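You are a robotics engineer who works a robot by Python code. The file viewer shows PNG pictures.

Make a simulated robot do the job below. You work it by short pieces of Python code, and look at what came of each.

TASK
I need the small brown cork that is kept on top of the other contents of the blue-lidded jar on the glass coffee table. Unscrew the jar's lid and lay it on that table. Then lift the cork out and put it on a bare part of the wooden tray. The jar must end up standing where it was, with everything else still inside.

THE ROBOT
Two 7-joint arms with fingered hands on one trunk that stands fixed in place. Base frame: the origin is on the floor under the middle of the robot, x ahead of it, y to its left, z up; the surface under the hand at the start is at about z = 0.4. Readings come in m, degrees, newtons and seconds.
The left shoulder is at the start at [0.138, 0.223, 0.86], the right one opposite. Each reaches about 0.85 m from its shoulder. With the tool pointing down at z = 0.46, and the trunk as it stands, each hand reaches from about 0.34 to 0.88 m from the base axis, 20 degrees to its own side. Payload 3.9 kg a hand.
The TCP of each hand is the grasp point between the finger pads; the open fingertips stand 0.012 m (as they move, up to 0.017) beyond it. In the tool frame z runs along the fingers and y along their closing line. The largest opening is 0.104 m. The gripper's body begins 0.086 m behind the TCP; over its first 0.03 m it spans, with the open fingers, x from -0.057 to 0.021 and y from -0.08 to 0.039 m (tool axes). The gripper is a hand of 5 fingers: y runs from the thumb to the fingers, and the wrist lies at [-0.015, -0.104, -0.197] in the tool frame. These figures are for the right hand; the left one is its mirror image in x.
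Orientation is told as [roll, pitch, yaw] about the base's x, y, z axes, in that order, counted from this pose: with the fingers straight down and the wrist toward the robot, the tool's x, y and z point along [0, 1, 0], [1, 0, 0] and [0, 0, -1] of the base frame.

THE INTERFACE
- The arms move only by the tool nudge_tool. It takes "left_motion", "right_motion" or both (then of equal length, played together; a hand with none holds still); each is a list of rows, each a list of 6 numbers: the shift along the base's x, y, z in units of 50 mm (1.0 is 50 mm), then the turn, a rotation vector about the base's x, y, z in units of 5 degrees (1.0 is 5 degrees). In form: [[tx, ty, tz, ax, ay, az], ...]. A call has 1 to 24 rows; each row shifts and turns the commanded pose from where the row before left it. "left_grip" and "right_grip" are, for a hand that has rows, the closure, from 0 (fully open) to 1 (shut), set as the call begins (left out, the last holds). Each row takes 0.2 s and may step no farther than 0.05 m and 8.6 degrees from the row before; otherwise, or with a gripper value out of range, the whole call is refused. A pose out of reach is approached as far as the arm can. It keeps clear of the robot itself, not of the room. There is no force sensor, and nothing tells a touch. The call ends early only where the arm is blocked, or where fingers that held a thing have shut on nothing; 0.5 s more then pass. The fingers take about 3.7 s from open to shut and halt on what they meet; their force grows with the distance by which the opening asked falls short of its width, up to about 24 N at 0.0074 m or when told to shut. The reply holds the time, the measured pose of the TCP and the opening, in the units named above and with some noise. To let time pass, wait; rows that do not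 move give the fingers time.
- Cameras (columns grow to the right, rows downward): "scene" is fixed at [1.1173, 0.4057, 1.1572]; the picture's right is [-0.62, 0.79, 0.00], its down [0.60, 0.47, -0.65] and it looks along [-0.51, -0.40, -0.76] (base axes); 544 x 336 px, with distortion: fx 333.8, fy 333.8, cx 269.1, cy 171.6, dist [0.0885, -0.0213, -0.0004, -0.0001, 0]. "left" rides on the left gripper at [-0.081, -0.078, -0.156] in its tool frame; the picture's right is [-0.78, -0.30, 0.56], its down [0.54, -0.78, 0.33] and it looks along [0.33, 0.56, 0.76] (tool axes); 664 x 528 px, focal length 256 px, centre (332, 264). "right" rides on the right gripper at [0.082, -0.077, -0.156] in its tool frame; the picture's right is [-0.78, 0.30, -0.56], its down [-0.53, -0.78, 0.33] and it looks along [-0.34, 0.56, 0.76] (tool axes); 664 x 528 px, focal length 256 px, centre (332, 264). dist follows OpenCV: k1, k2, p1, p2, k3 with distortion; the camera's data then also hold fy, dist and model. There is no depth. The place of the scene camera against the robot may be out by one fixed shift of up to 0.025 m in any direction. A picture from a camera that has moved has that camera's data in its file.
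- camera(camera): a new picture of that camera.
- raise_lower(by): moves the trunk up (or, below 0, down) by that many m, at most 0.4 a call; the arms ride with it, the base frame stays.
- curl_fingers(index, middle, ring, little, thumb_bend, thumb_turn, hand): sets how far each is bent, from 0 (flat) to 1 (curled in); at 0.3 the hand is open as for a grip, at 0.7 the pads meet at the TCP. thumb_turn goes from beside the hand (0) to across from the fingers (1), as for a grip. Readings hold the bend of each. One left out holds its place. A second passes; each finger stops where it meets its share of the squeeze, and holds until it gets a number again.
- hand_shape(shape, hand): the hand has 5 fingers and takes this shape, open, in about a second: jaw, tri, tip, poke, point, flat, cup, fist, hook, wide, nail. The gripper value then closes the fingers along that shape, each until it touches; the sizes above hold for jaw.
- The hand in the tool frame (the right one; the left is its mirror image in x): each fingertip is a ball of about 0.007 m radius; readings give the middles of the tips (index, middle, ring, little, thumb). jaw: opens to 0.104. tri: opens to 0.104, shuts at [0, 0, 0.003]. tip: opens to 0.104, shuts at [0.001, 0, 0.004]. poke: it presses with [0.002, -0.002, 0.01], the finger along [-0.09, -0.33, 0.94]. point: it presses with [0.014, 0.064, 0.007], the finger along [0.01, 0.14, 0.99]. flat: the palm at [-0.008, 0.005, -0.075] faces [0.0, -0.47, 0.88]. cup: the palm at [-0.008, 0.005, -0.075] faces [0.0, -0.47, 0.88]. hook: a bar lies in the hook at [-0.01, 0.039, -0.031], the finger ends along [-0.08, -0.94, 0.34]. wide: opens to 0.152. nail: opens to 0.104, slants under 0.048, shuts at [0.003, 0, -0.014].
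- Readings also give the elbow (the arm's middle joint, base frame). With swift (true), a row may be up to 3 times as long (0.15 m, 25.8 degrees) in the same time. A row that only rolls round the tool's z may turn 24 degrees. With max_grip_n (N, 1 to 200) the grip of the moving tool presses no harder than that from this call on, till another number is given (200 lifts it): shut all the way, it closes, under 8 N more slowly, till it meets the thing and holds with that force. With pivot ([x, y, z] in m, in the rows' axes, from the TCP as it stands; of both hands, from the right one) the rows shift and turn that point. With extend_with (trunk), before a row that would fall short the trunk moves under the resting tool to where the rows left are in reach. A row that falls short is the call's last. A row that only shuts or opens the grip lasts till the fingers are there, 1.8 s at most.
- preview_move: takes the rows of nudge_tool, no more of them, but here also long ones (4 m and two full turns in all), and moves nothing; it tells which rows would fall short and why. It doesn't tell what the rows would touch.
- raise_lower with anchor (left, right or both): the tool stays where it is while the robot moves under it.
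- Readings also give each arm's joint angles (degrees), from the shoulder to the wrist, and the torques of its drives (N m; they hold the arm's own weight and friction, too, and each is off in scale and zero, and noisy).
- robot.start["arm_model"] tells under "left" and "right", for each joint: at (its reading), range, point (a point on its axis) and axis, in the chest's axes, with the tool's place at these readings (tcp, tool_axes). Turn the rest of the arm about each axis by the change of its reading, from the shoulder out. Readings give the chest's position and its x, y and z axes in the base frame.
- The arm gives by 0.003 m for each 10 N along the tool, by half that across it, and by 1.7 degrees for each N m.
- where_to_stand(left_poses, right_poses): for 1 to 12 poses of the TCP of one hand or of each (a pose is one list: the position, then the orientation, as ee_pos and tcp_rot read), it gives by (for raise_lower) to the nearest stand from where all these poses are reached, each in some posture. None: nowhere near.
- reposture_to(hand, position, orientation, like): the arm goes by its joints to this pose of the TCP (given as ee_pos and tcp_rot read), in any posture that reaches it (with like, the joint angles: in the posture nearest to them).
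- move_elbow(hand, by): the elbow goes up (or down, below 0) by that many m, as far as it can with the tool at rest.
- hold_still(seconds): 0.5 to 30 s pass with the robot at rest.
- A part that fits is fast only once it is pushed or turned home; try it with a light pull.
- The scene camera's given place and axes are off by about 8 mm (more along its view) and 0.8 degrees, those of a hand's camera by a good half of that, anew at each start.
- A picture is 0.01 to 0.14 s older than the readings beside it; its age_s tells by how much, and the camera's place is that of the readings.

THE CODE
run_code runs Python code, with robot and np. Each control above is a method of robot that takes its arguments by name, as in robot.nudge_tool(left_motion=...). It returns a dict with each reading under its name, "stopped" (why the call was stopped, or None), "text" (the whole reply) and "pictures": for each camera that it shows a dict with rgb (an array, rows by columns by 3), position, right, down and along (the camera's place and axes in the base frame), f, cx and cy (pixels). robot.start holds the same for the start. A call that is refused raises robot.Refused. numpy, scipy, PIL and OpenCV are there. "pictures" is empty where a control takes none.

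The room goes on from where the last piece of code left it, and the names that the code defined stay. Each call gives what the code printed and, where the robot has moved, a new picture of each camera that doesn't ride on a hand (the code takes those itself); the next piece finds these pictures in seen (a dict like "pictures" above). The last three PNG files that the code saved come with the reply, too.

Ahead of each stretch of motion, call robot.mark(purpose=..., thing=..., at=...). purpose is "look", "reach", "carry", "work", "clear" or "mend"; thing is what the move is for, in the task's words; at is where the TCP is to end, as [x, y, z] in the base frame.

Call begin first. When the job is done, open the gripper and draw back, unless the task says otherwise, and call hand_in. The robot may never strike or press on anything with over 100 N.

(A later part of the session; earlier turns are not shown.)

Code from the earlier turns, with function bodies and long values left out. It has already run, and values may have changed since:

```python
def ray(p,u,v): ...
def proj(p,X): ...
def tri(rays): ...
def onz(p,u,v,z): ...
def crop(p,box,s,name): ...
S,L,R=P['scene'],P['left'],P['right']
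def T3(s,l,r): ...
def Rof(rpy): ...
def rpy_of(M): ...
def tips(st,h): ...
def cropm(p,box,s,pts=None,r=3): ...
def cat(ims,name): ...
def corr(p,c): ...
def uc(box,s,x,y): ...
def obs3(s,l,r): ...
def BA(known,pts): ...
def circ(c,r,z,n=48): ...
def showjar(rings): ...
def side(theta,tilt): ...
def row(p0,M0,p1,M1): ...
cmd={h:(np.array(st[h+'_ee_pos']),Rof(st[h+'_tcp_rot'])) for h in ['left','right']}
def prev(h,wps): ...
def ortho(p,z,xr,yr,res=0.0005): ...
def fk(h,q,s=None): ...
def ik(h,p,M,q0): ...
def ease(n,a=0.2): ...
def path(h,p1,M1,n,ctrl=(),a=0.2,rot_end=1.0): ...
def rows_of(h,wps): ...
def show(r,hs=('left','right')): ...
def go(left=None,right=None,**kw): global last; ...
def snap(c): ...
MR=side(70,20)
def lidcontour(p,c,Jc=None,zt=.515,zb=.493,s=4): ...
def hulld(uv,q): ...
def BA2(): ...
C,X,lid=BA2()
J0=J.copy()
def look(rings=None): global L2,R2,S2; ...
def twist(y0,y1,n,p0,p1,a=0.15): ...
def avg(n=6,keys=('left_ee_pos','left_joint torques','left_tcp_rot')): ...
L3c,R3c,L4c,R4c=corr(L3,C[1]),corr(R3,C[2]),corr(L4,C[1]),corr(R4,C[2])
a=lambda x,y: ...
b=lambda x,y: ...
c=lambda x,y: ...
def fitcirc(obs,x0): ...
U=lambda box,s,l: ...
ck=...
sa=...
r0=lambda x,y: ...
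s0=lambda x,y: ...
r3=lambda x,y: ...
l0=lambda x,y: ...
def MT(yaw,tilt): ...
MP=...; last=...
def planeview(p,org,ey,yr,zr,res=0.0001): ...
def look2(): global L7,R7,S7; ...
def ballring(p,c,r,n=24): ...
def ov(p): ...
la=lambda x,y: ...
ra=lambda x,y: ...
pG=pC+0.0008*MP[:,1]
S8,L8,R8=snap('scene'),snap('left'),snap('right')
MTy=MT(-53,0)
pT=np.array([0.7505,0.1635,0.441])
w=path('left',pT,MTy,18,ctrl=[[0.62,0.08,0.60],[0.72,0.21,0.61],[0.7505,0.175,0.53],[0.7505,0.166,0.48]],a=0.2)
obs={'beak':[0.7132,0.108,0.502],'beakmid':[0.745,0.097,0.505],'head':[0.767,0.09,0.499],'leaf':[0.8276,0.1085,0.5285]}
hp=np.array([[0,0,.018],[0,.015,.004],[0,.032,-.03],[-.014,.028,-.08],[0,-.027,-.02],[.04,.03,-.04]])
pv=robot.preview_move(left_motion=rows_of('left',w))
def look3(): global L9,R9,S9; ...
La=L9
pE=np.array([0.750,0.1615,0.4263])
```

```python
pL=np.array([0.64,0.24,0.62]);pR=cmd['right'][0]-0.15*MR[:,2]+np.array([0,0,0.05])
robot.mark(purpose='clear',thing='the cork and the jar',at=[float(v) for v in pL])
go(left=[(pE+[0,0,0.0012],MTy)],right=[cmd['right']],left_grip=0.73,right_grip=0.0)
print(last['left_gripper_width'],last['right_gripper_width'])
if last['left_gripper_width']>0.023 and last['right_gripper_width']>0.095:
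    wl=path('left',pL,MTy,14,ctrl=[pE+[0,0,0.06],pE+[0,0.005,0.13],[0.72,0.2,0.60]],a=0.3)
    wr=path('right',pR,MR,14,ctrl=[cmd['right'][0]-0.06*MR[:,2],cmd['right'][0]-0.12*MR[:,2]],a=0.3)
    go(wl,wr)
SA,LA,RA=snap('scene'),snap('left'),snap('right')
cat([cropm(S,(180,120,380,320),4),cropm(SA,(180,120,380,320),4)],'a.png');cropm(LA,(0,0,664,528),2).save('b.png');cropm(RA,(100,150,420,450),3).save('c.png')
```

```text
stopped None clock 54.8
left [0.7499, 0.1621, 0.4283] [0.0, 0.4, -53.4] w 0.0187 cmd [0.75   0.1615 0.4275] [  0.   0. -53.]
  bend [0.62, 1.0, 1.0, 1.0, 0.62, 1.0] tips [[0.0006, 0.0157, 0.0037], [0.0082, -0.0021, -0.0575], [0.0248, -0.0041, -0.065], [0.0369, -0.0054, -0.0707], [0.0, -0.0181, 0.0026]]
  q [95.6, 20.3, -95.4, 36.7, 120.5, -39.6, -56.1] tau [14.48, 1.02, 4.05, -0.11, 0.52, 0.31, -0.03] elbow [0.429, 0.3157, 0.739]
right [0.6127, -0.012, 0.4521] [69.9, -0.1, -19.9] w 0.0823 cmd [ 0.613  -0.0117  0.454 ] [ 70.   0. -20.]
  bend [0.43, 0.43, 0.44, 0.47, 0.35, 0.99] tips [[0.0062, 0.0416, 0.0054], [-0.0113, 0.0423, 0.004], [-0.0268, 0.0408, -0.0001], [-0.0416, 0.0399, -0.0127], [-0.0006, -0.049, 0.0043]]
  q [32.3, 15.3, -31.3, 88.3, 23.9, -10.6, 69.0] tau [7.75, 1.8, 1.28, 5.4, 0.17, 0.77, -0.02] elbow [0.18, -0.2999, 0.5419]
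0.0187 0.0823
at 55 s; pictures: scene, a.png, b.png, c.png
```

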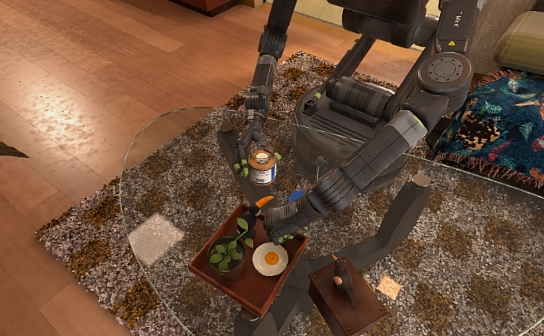

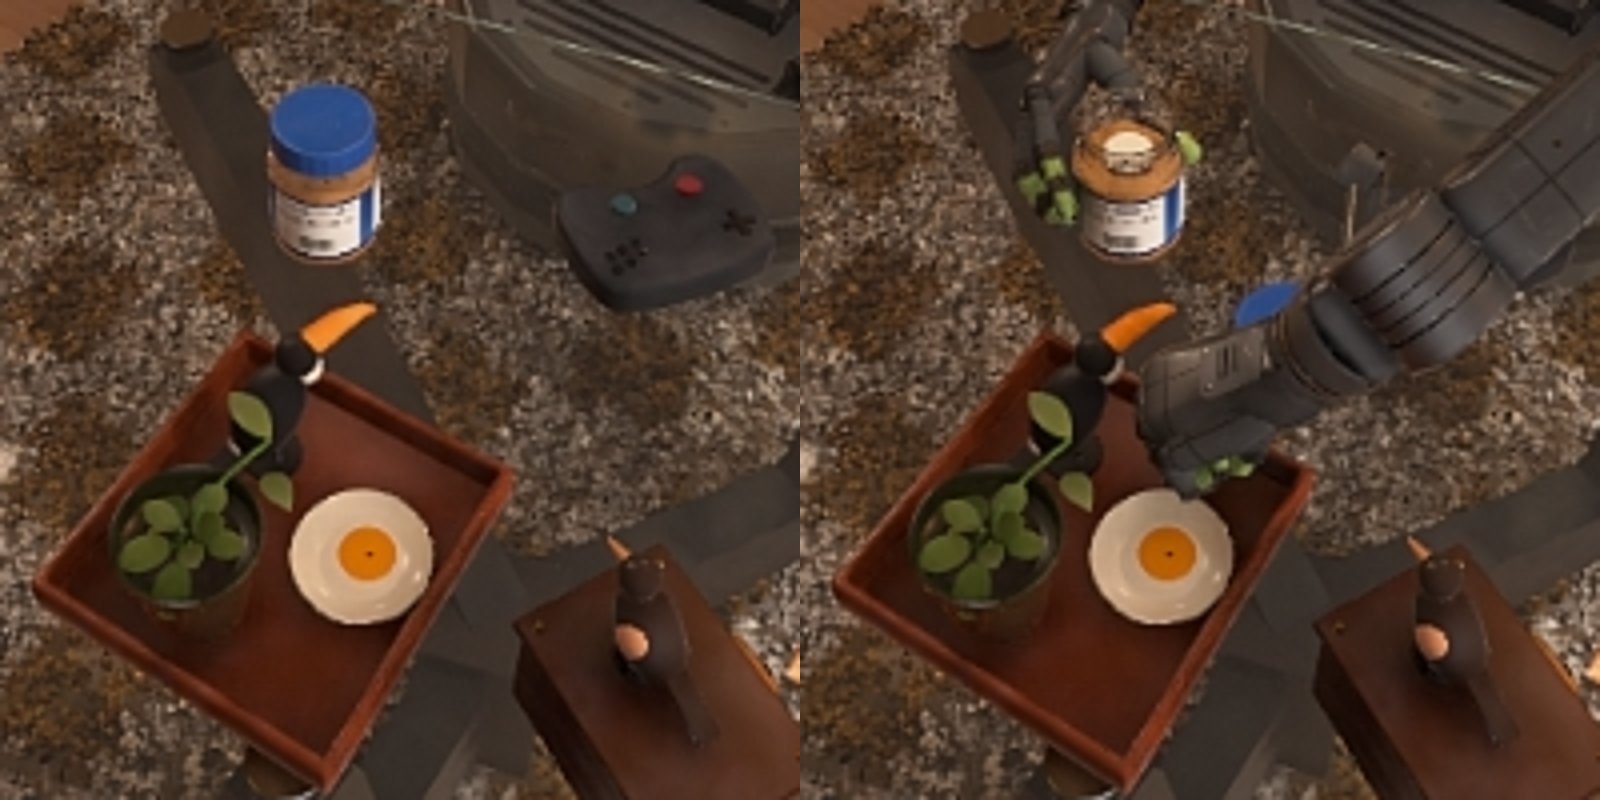

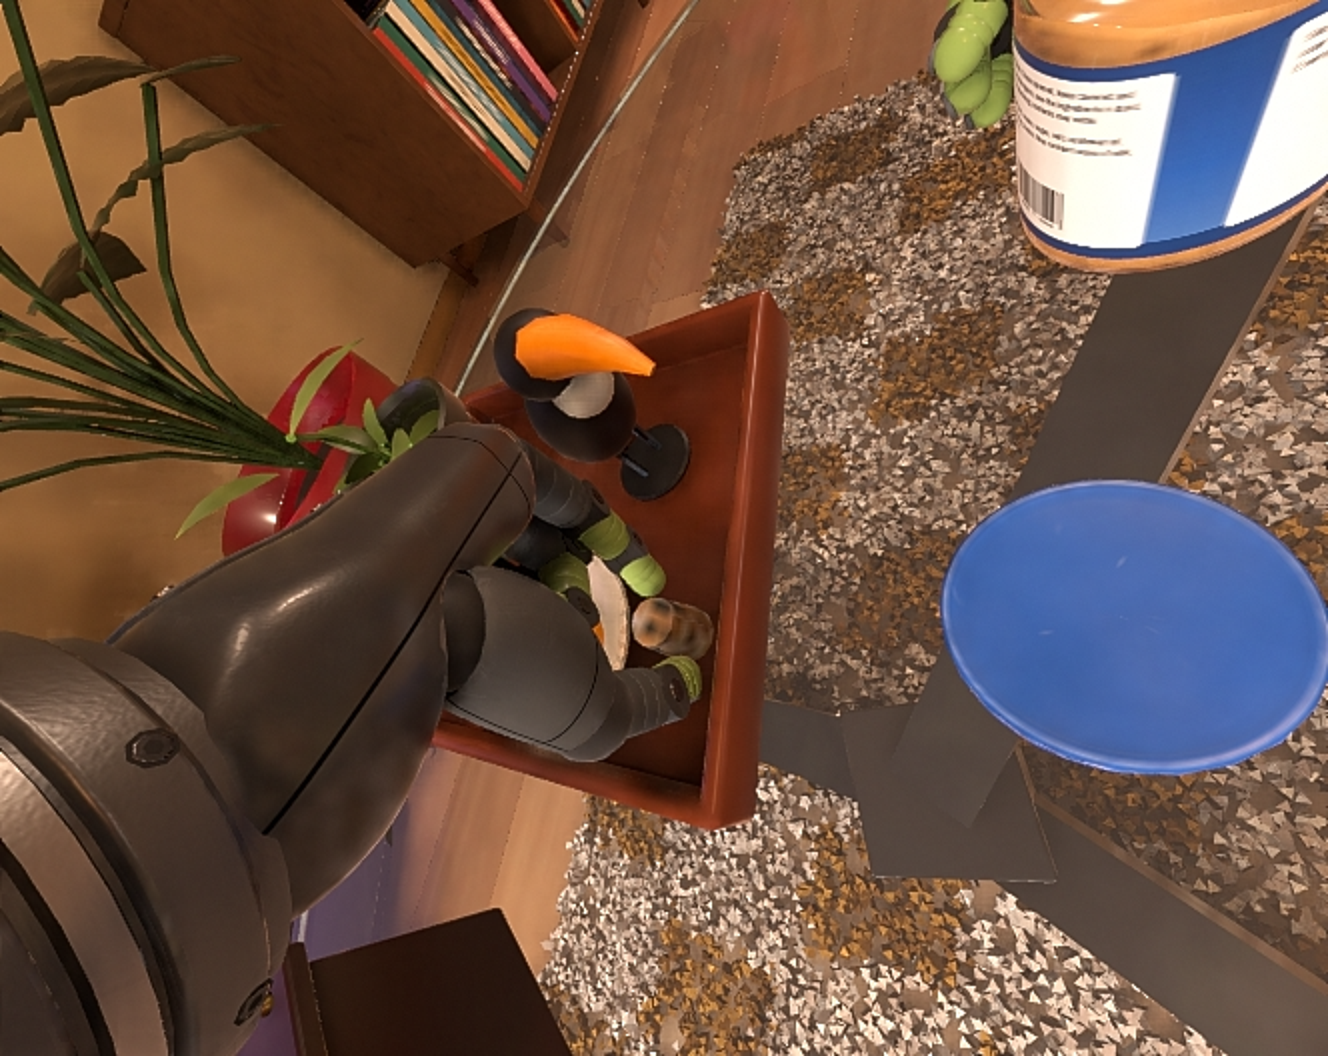

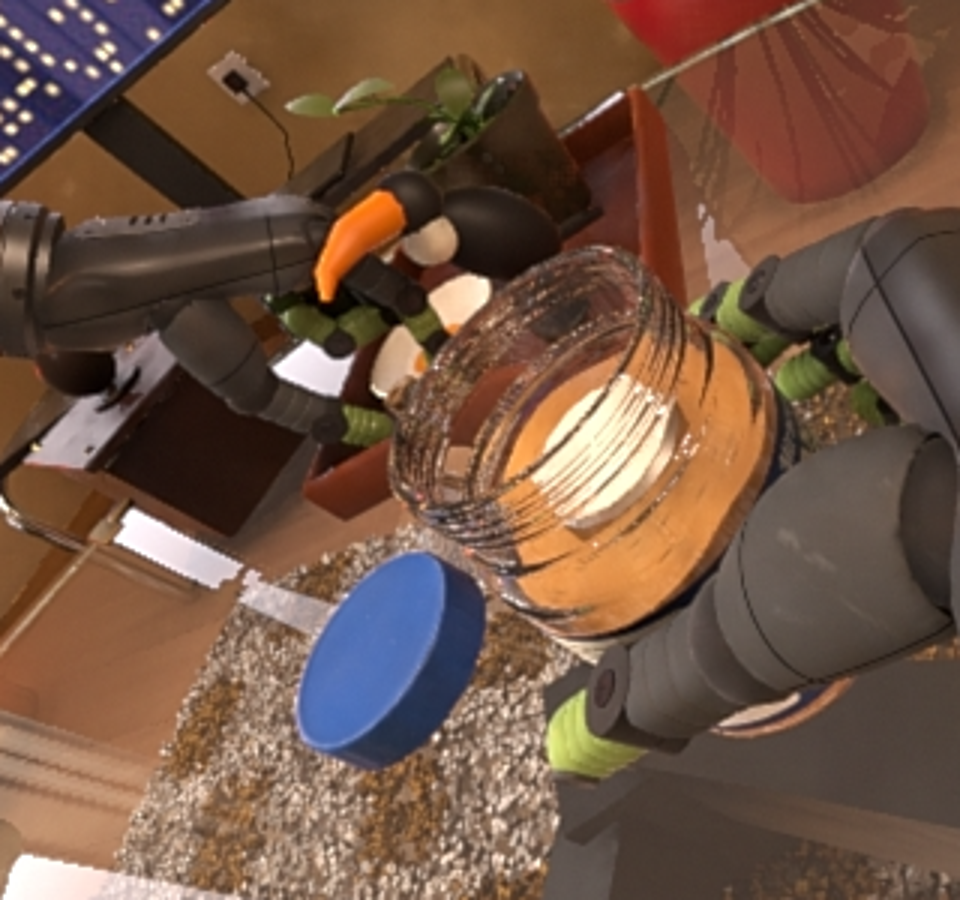

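```python
wl=path('left',pL,MTy,16,ctrl=[pE+[0,0,0.07],pE+[0,0.005,0.14],[0.72,0.2,0.60]],a=0.3)
wr=path('right',pR,MR,16,ctrl=[cmd['right'][0]-0.06*MR[:,2],cmd['right'][0]-0.12*MR[:,2]],a=0.3)
k=next(i for i,(p,M) in enumerate(wl) if p[2]>0.55)+1
robot.mark(purpose='clear',thing='the cork and the jar',at=[float(v) for v in pL])
go(wl[:k],wr[:k])
if not last['stopped']: go(wl[k:],wr[k:],left_grip=0.0)
SA,LA,RA=snap('scene'),snap('left'),snap('right')
cat([cropm(S,(180,120,380,320),4),cropm(SA,(180,120,380,320),4)],'a.png');cropm(LA,(200,100,664,528),2).save('b.png');cropm(corr(RA,C[2]),(100,150,420,450),3,circ(J0,.0335,.511),2).save('c.png')
```

```text
stopped None clock 57.4
left [0.7368, 0.1777, 0.5521] [-0.1, 0.4, -53.4] w 0.0278 cmd [0.7356 0.1779 0.5519] [  0.   0. -53.]
  bend [0.59, 0.93, 0.95, 0.96, 0.59, 1.0] tips [[-0.0013, 0.0204, 0.0034], [0.0084, -0.004, -0.0479], [0.0246, -0.0058, -0.0556], [0.0368, -0.0082, -0.0625], [0.0003, -0.0223, 0.0027]]
  q [112.1, 34.0, -103.8, 62.5, 116.1, -41.3, -37.4] tau [14.6, 1.88, 5.58, -0.56, 0.2, 0.56, 0.05] elbow [0.4197, 0.3883, 0.8296]
right [0.5838, -0.089, 0.4891] [69.9, -0.1, -19.9] w 0.1026 cmd [ 0.5853 -0.0879  0.4897] [ 70.   0. -20.]
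  bend [0.32, 0.3, 0.3, 0.31, 0.3, 0.97] tips [[0.0054, 0.0564, 0.0039], [-0.011, 0.0589, 0.003], [-0.0269, 0.0604, 0.0004], [-0.0432, 0.0577, -0.0187], [-0.0001, -0.0605, 0.002]]
  q [26.8, 29.4, -28.1, 101.6, 30.4, -12.4, 72.3] tau [7.1, 6.72, 2.05, 4.76, 0.08, 0.82, -0.09] elbow [0.1537, -0.3775, 0.5714]
stopped None clock 59.5
left [0.6408, 0.24, 0.6204] [0.0, 0.3, -53.4] w 0.0973 cmd [0.64 0.24 0.62] [  0.   0. -53.]
  bend [0.3, 0.93, 0.95, 0.96, 0.35, 0.97] tips [[0.0002, 0.0577, 0.0019], [0.0071, -0.0031, -0.0458], [0.0246, -0.0058, -0.0556], [0.0368, -0.0082, -0.0625], [0.0002, -0.0595, 0.0007]]
  q [124.3, 56.1, -108.7, 92.1, 109.4, -42.9, -26.7] tau [10.79, -0.61, 6.97, -0.58, 0.32, 0.63, -0.04] elbow [0.337, 0.482, 0.8741]
right [0.5636, -0.1442, 0.5539] [69.9, -0.1, -19.9] w 0.1026 cmd [ 0.5648 -0.1442  0.5553] [ 70.   0. -20.]
  bend [0.32, 0.3, 0.3, 0.31, 0.3, 0.97] tips [[0.0054, 0.0564, 0.0039], [-0.011, 0.0589, 0.003], [-0.0269, 0.0604, 0.0004], [-0.0432, 0.0577, -0.0187], [-0.0001, -0.0605, 0.002]]
  q [22.3, 42.1, -21.6, 114.6, 34.1, -16.4, 79.5] tau [5.76, 10.53, 2.79, 4.36, 0.06, 0.87, -0.06] elbow [0.1349, -0.4403, 0.6113]
at 61 s; pictures: scene, a.png, b.png, c.png
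```

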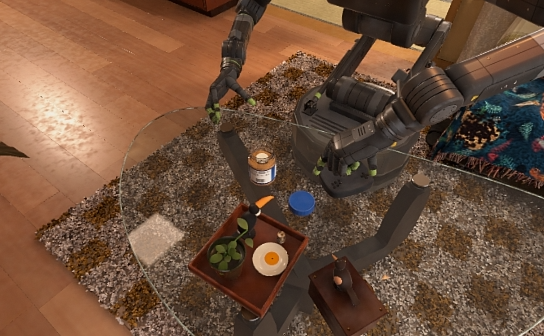

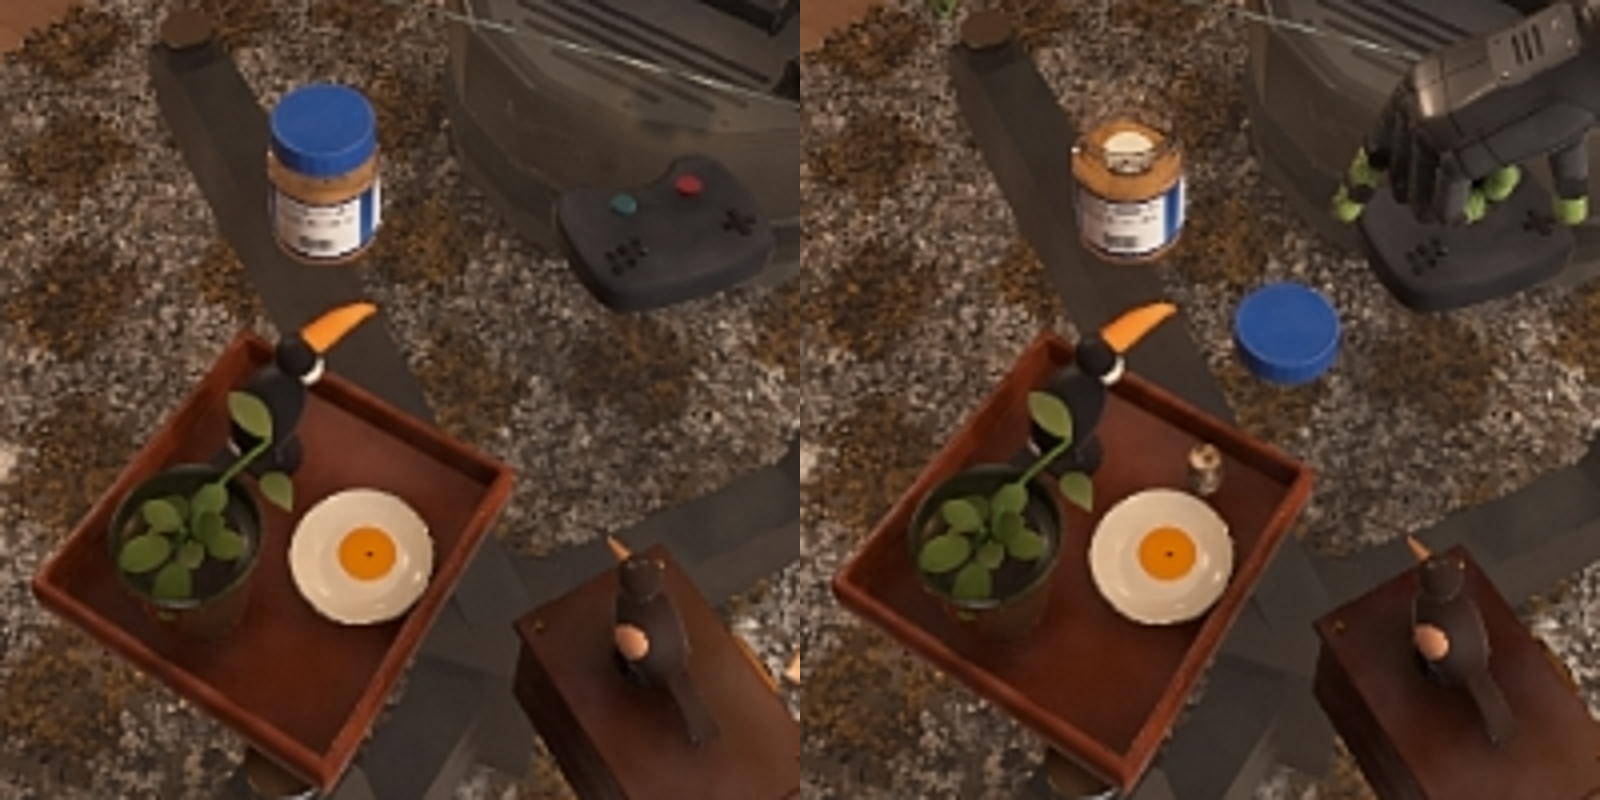

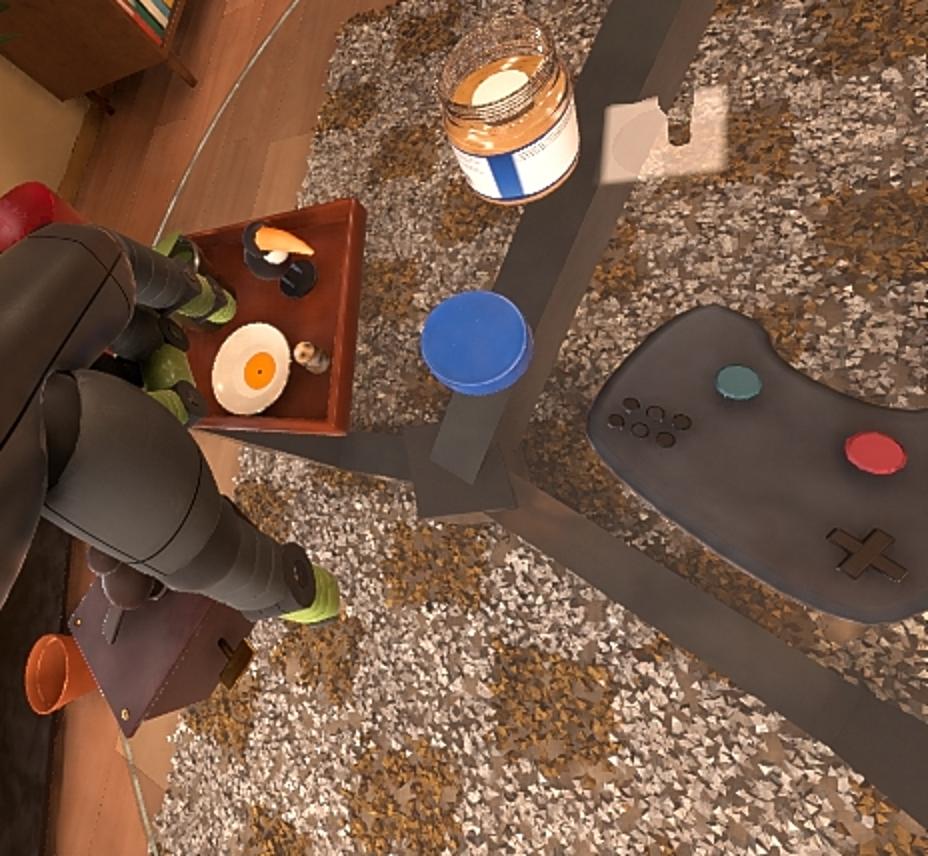

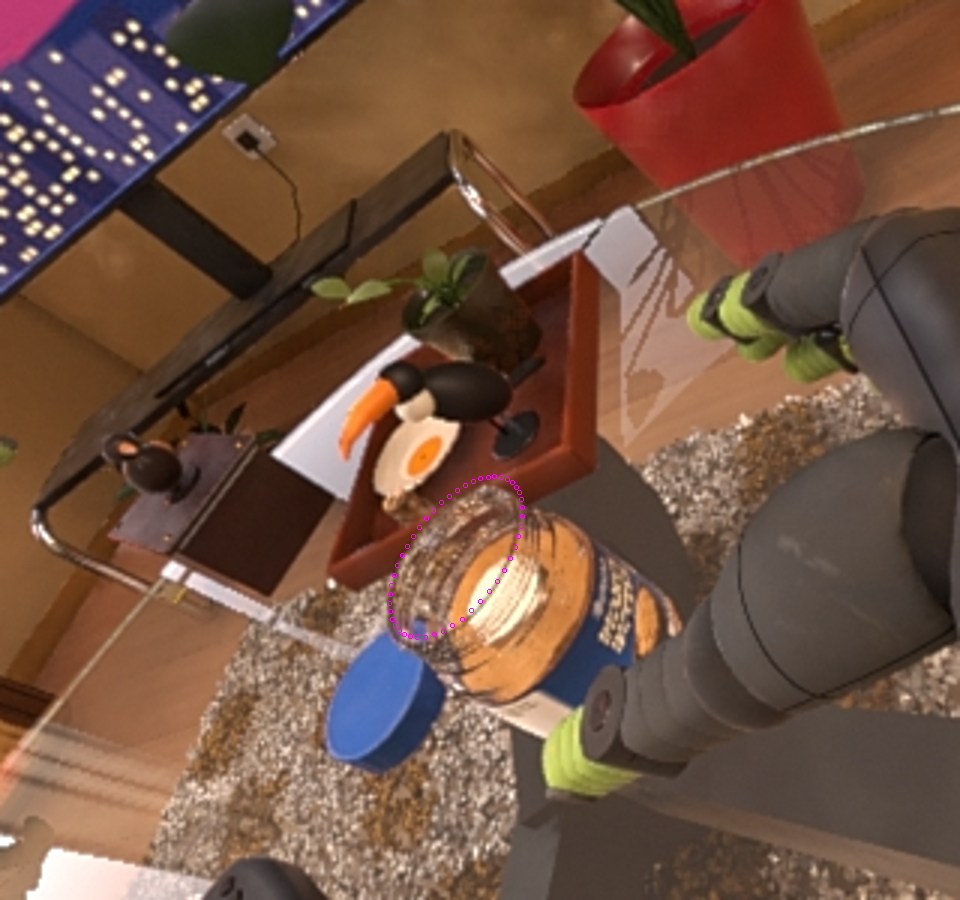

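Request:
hand_in()

```text
Handed in.
```

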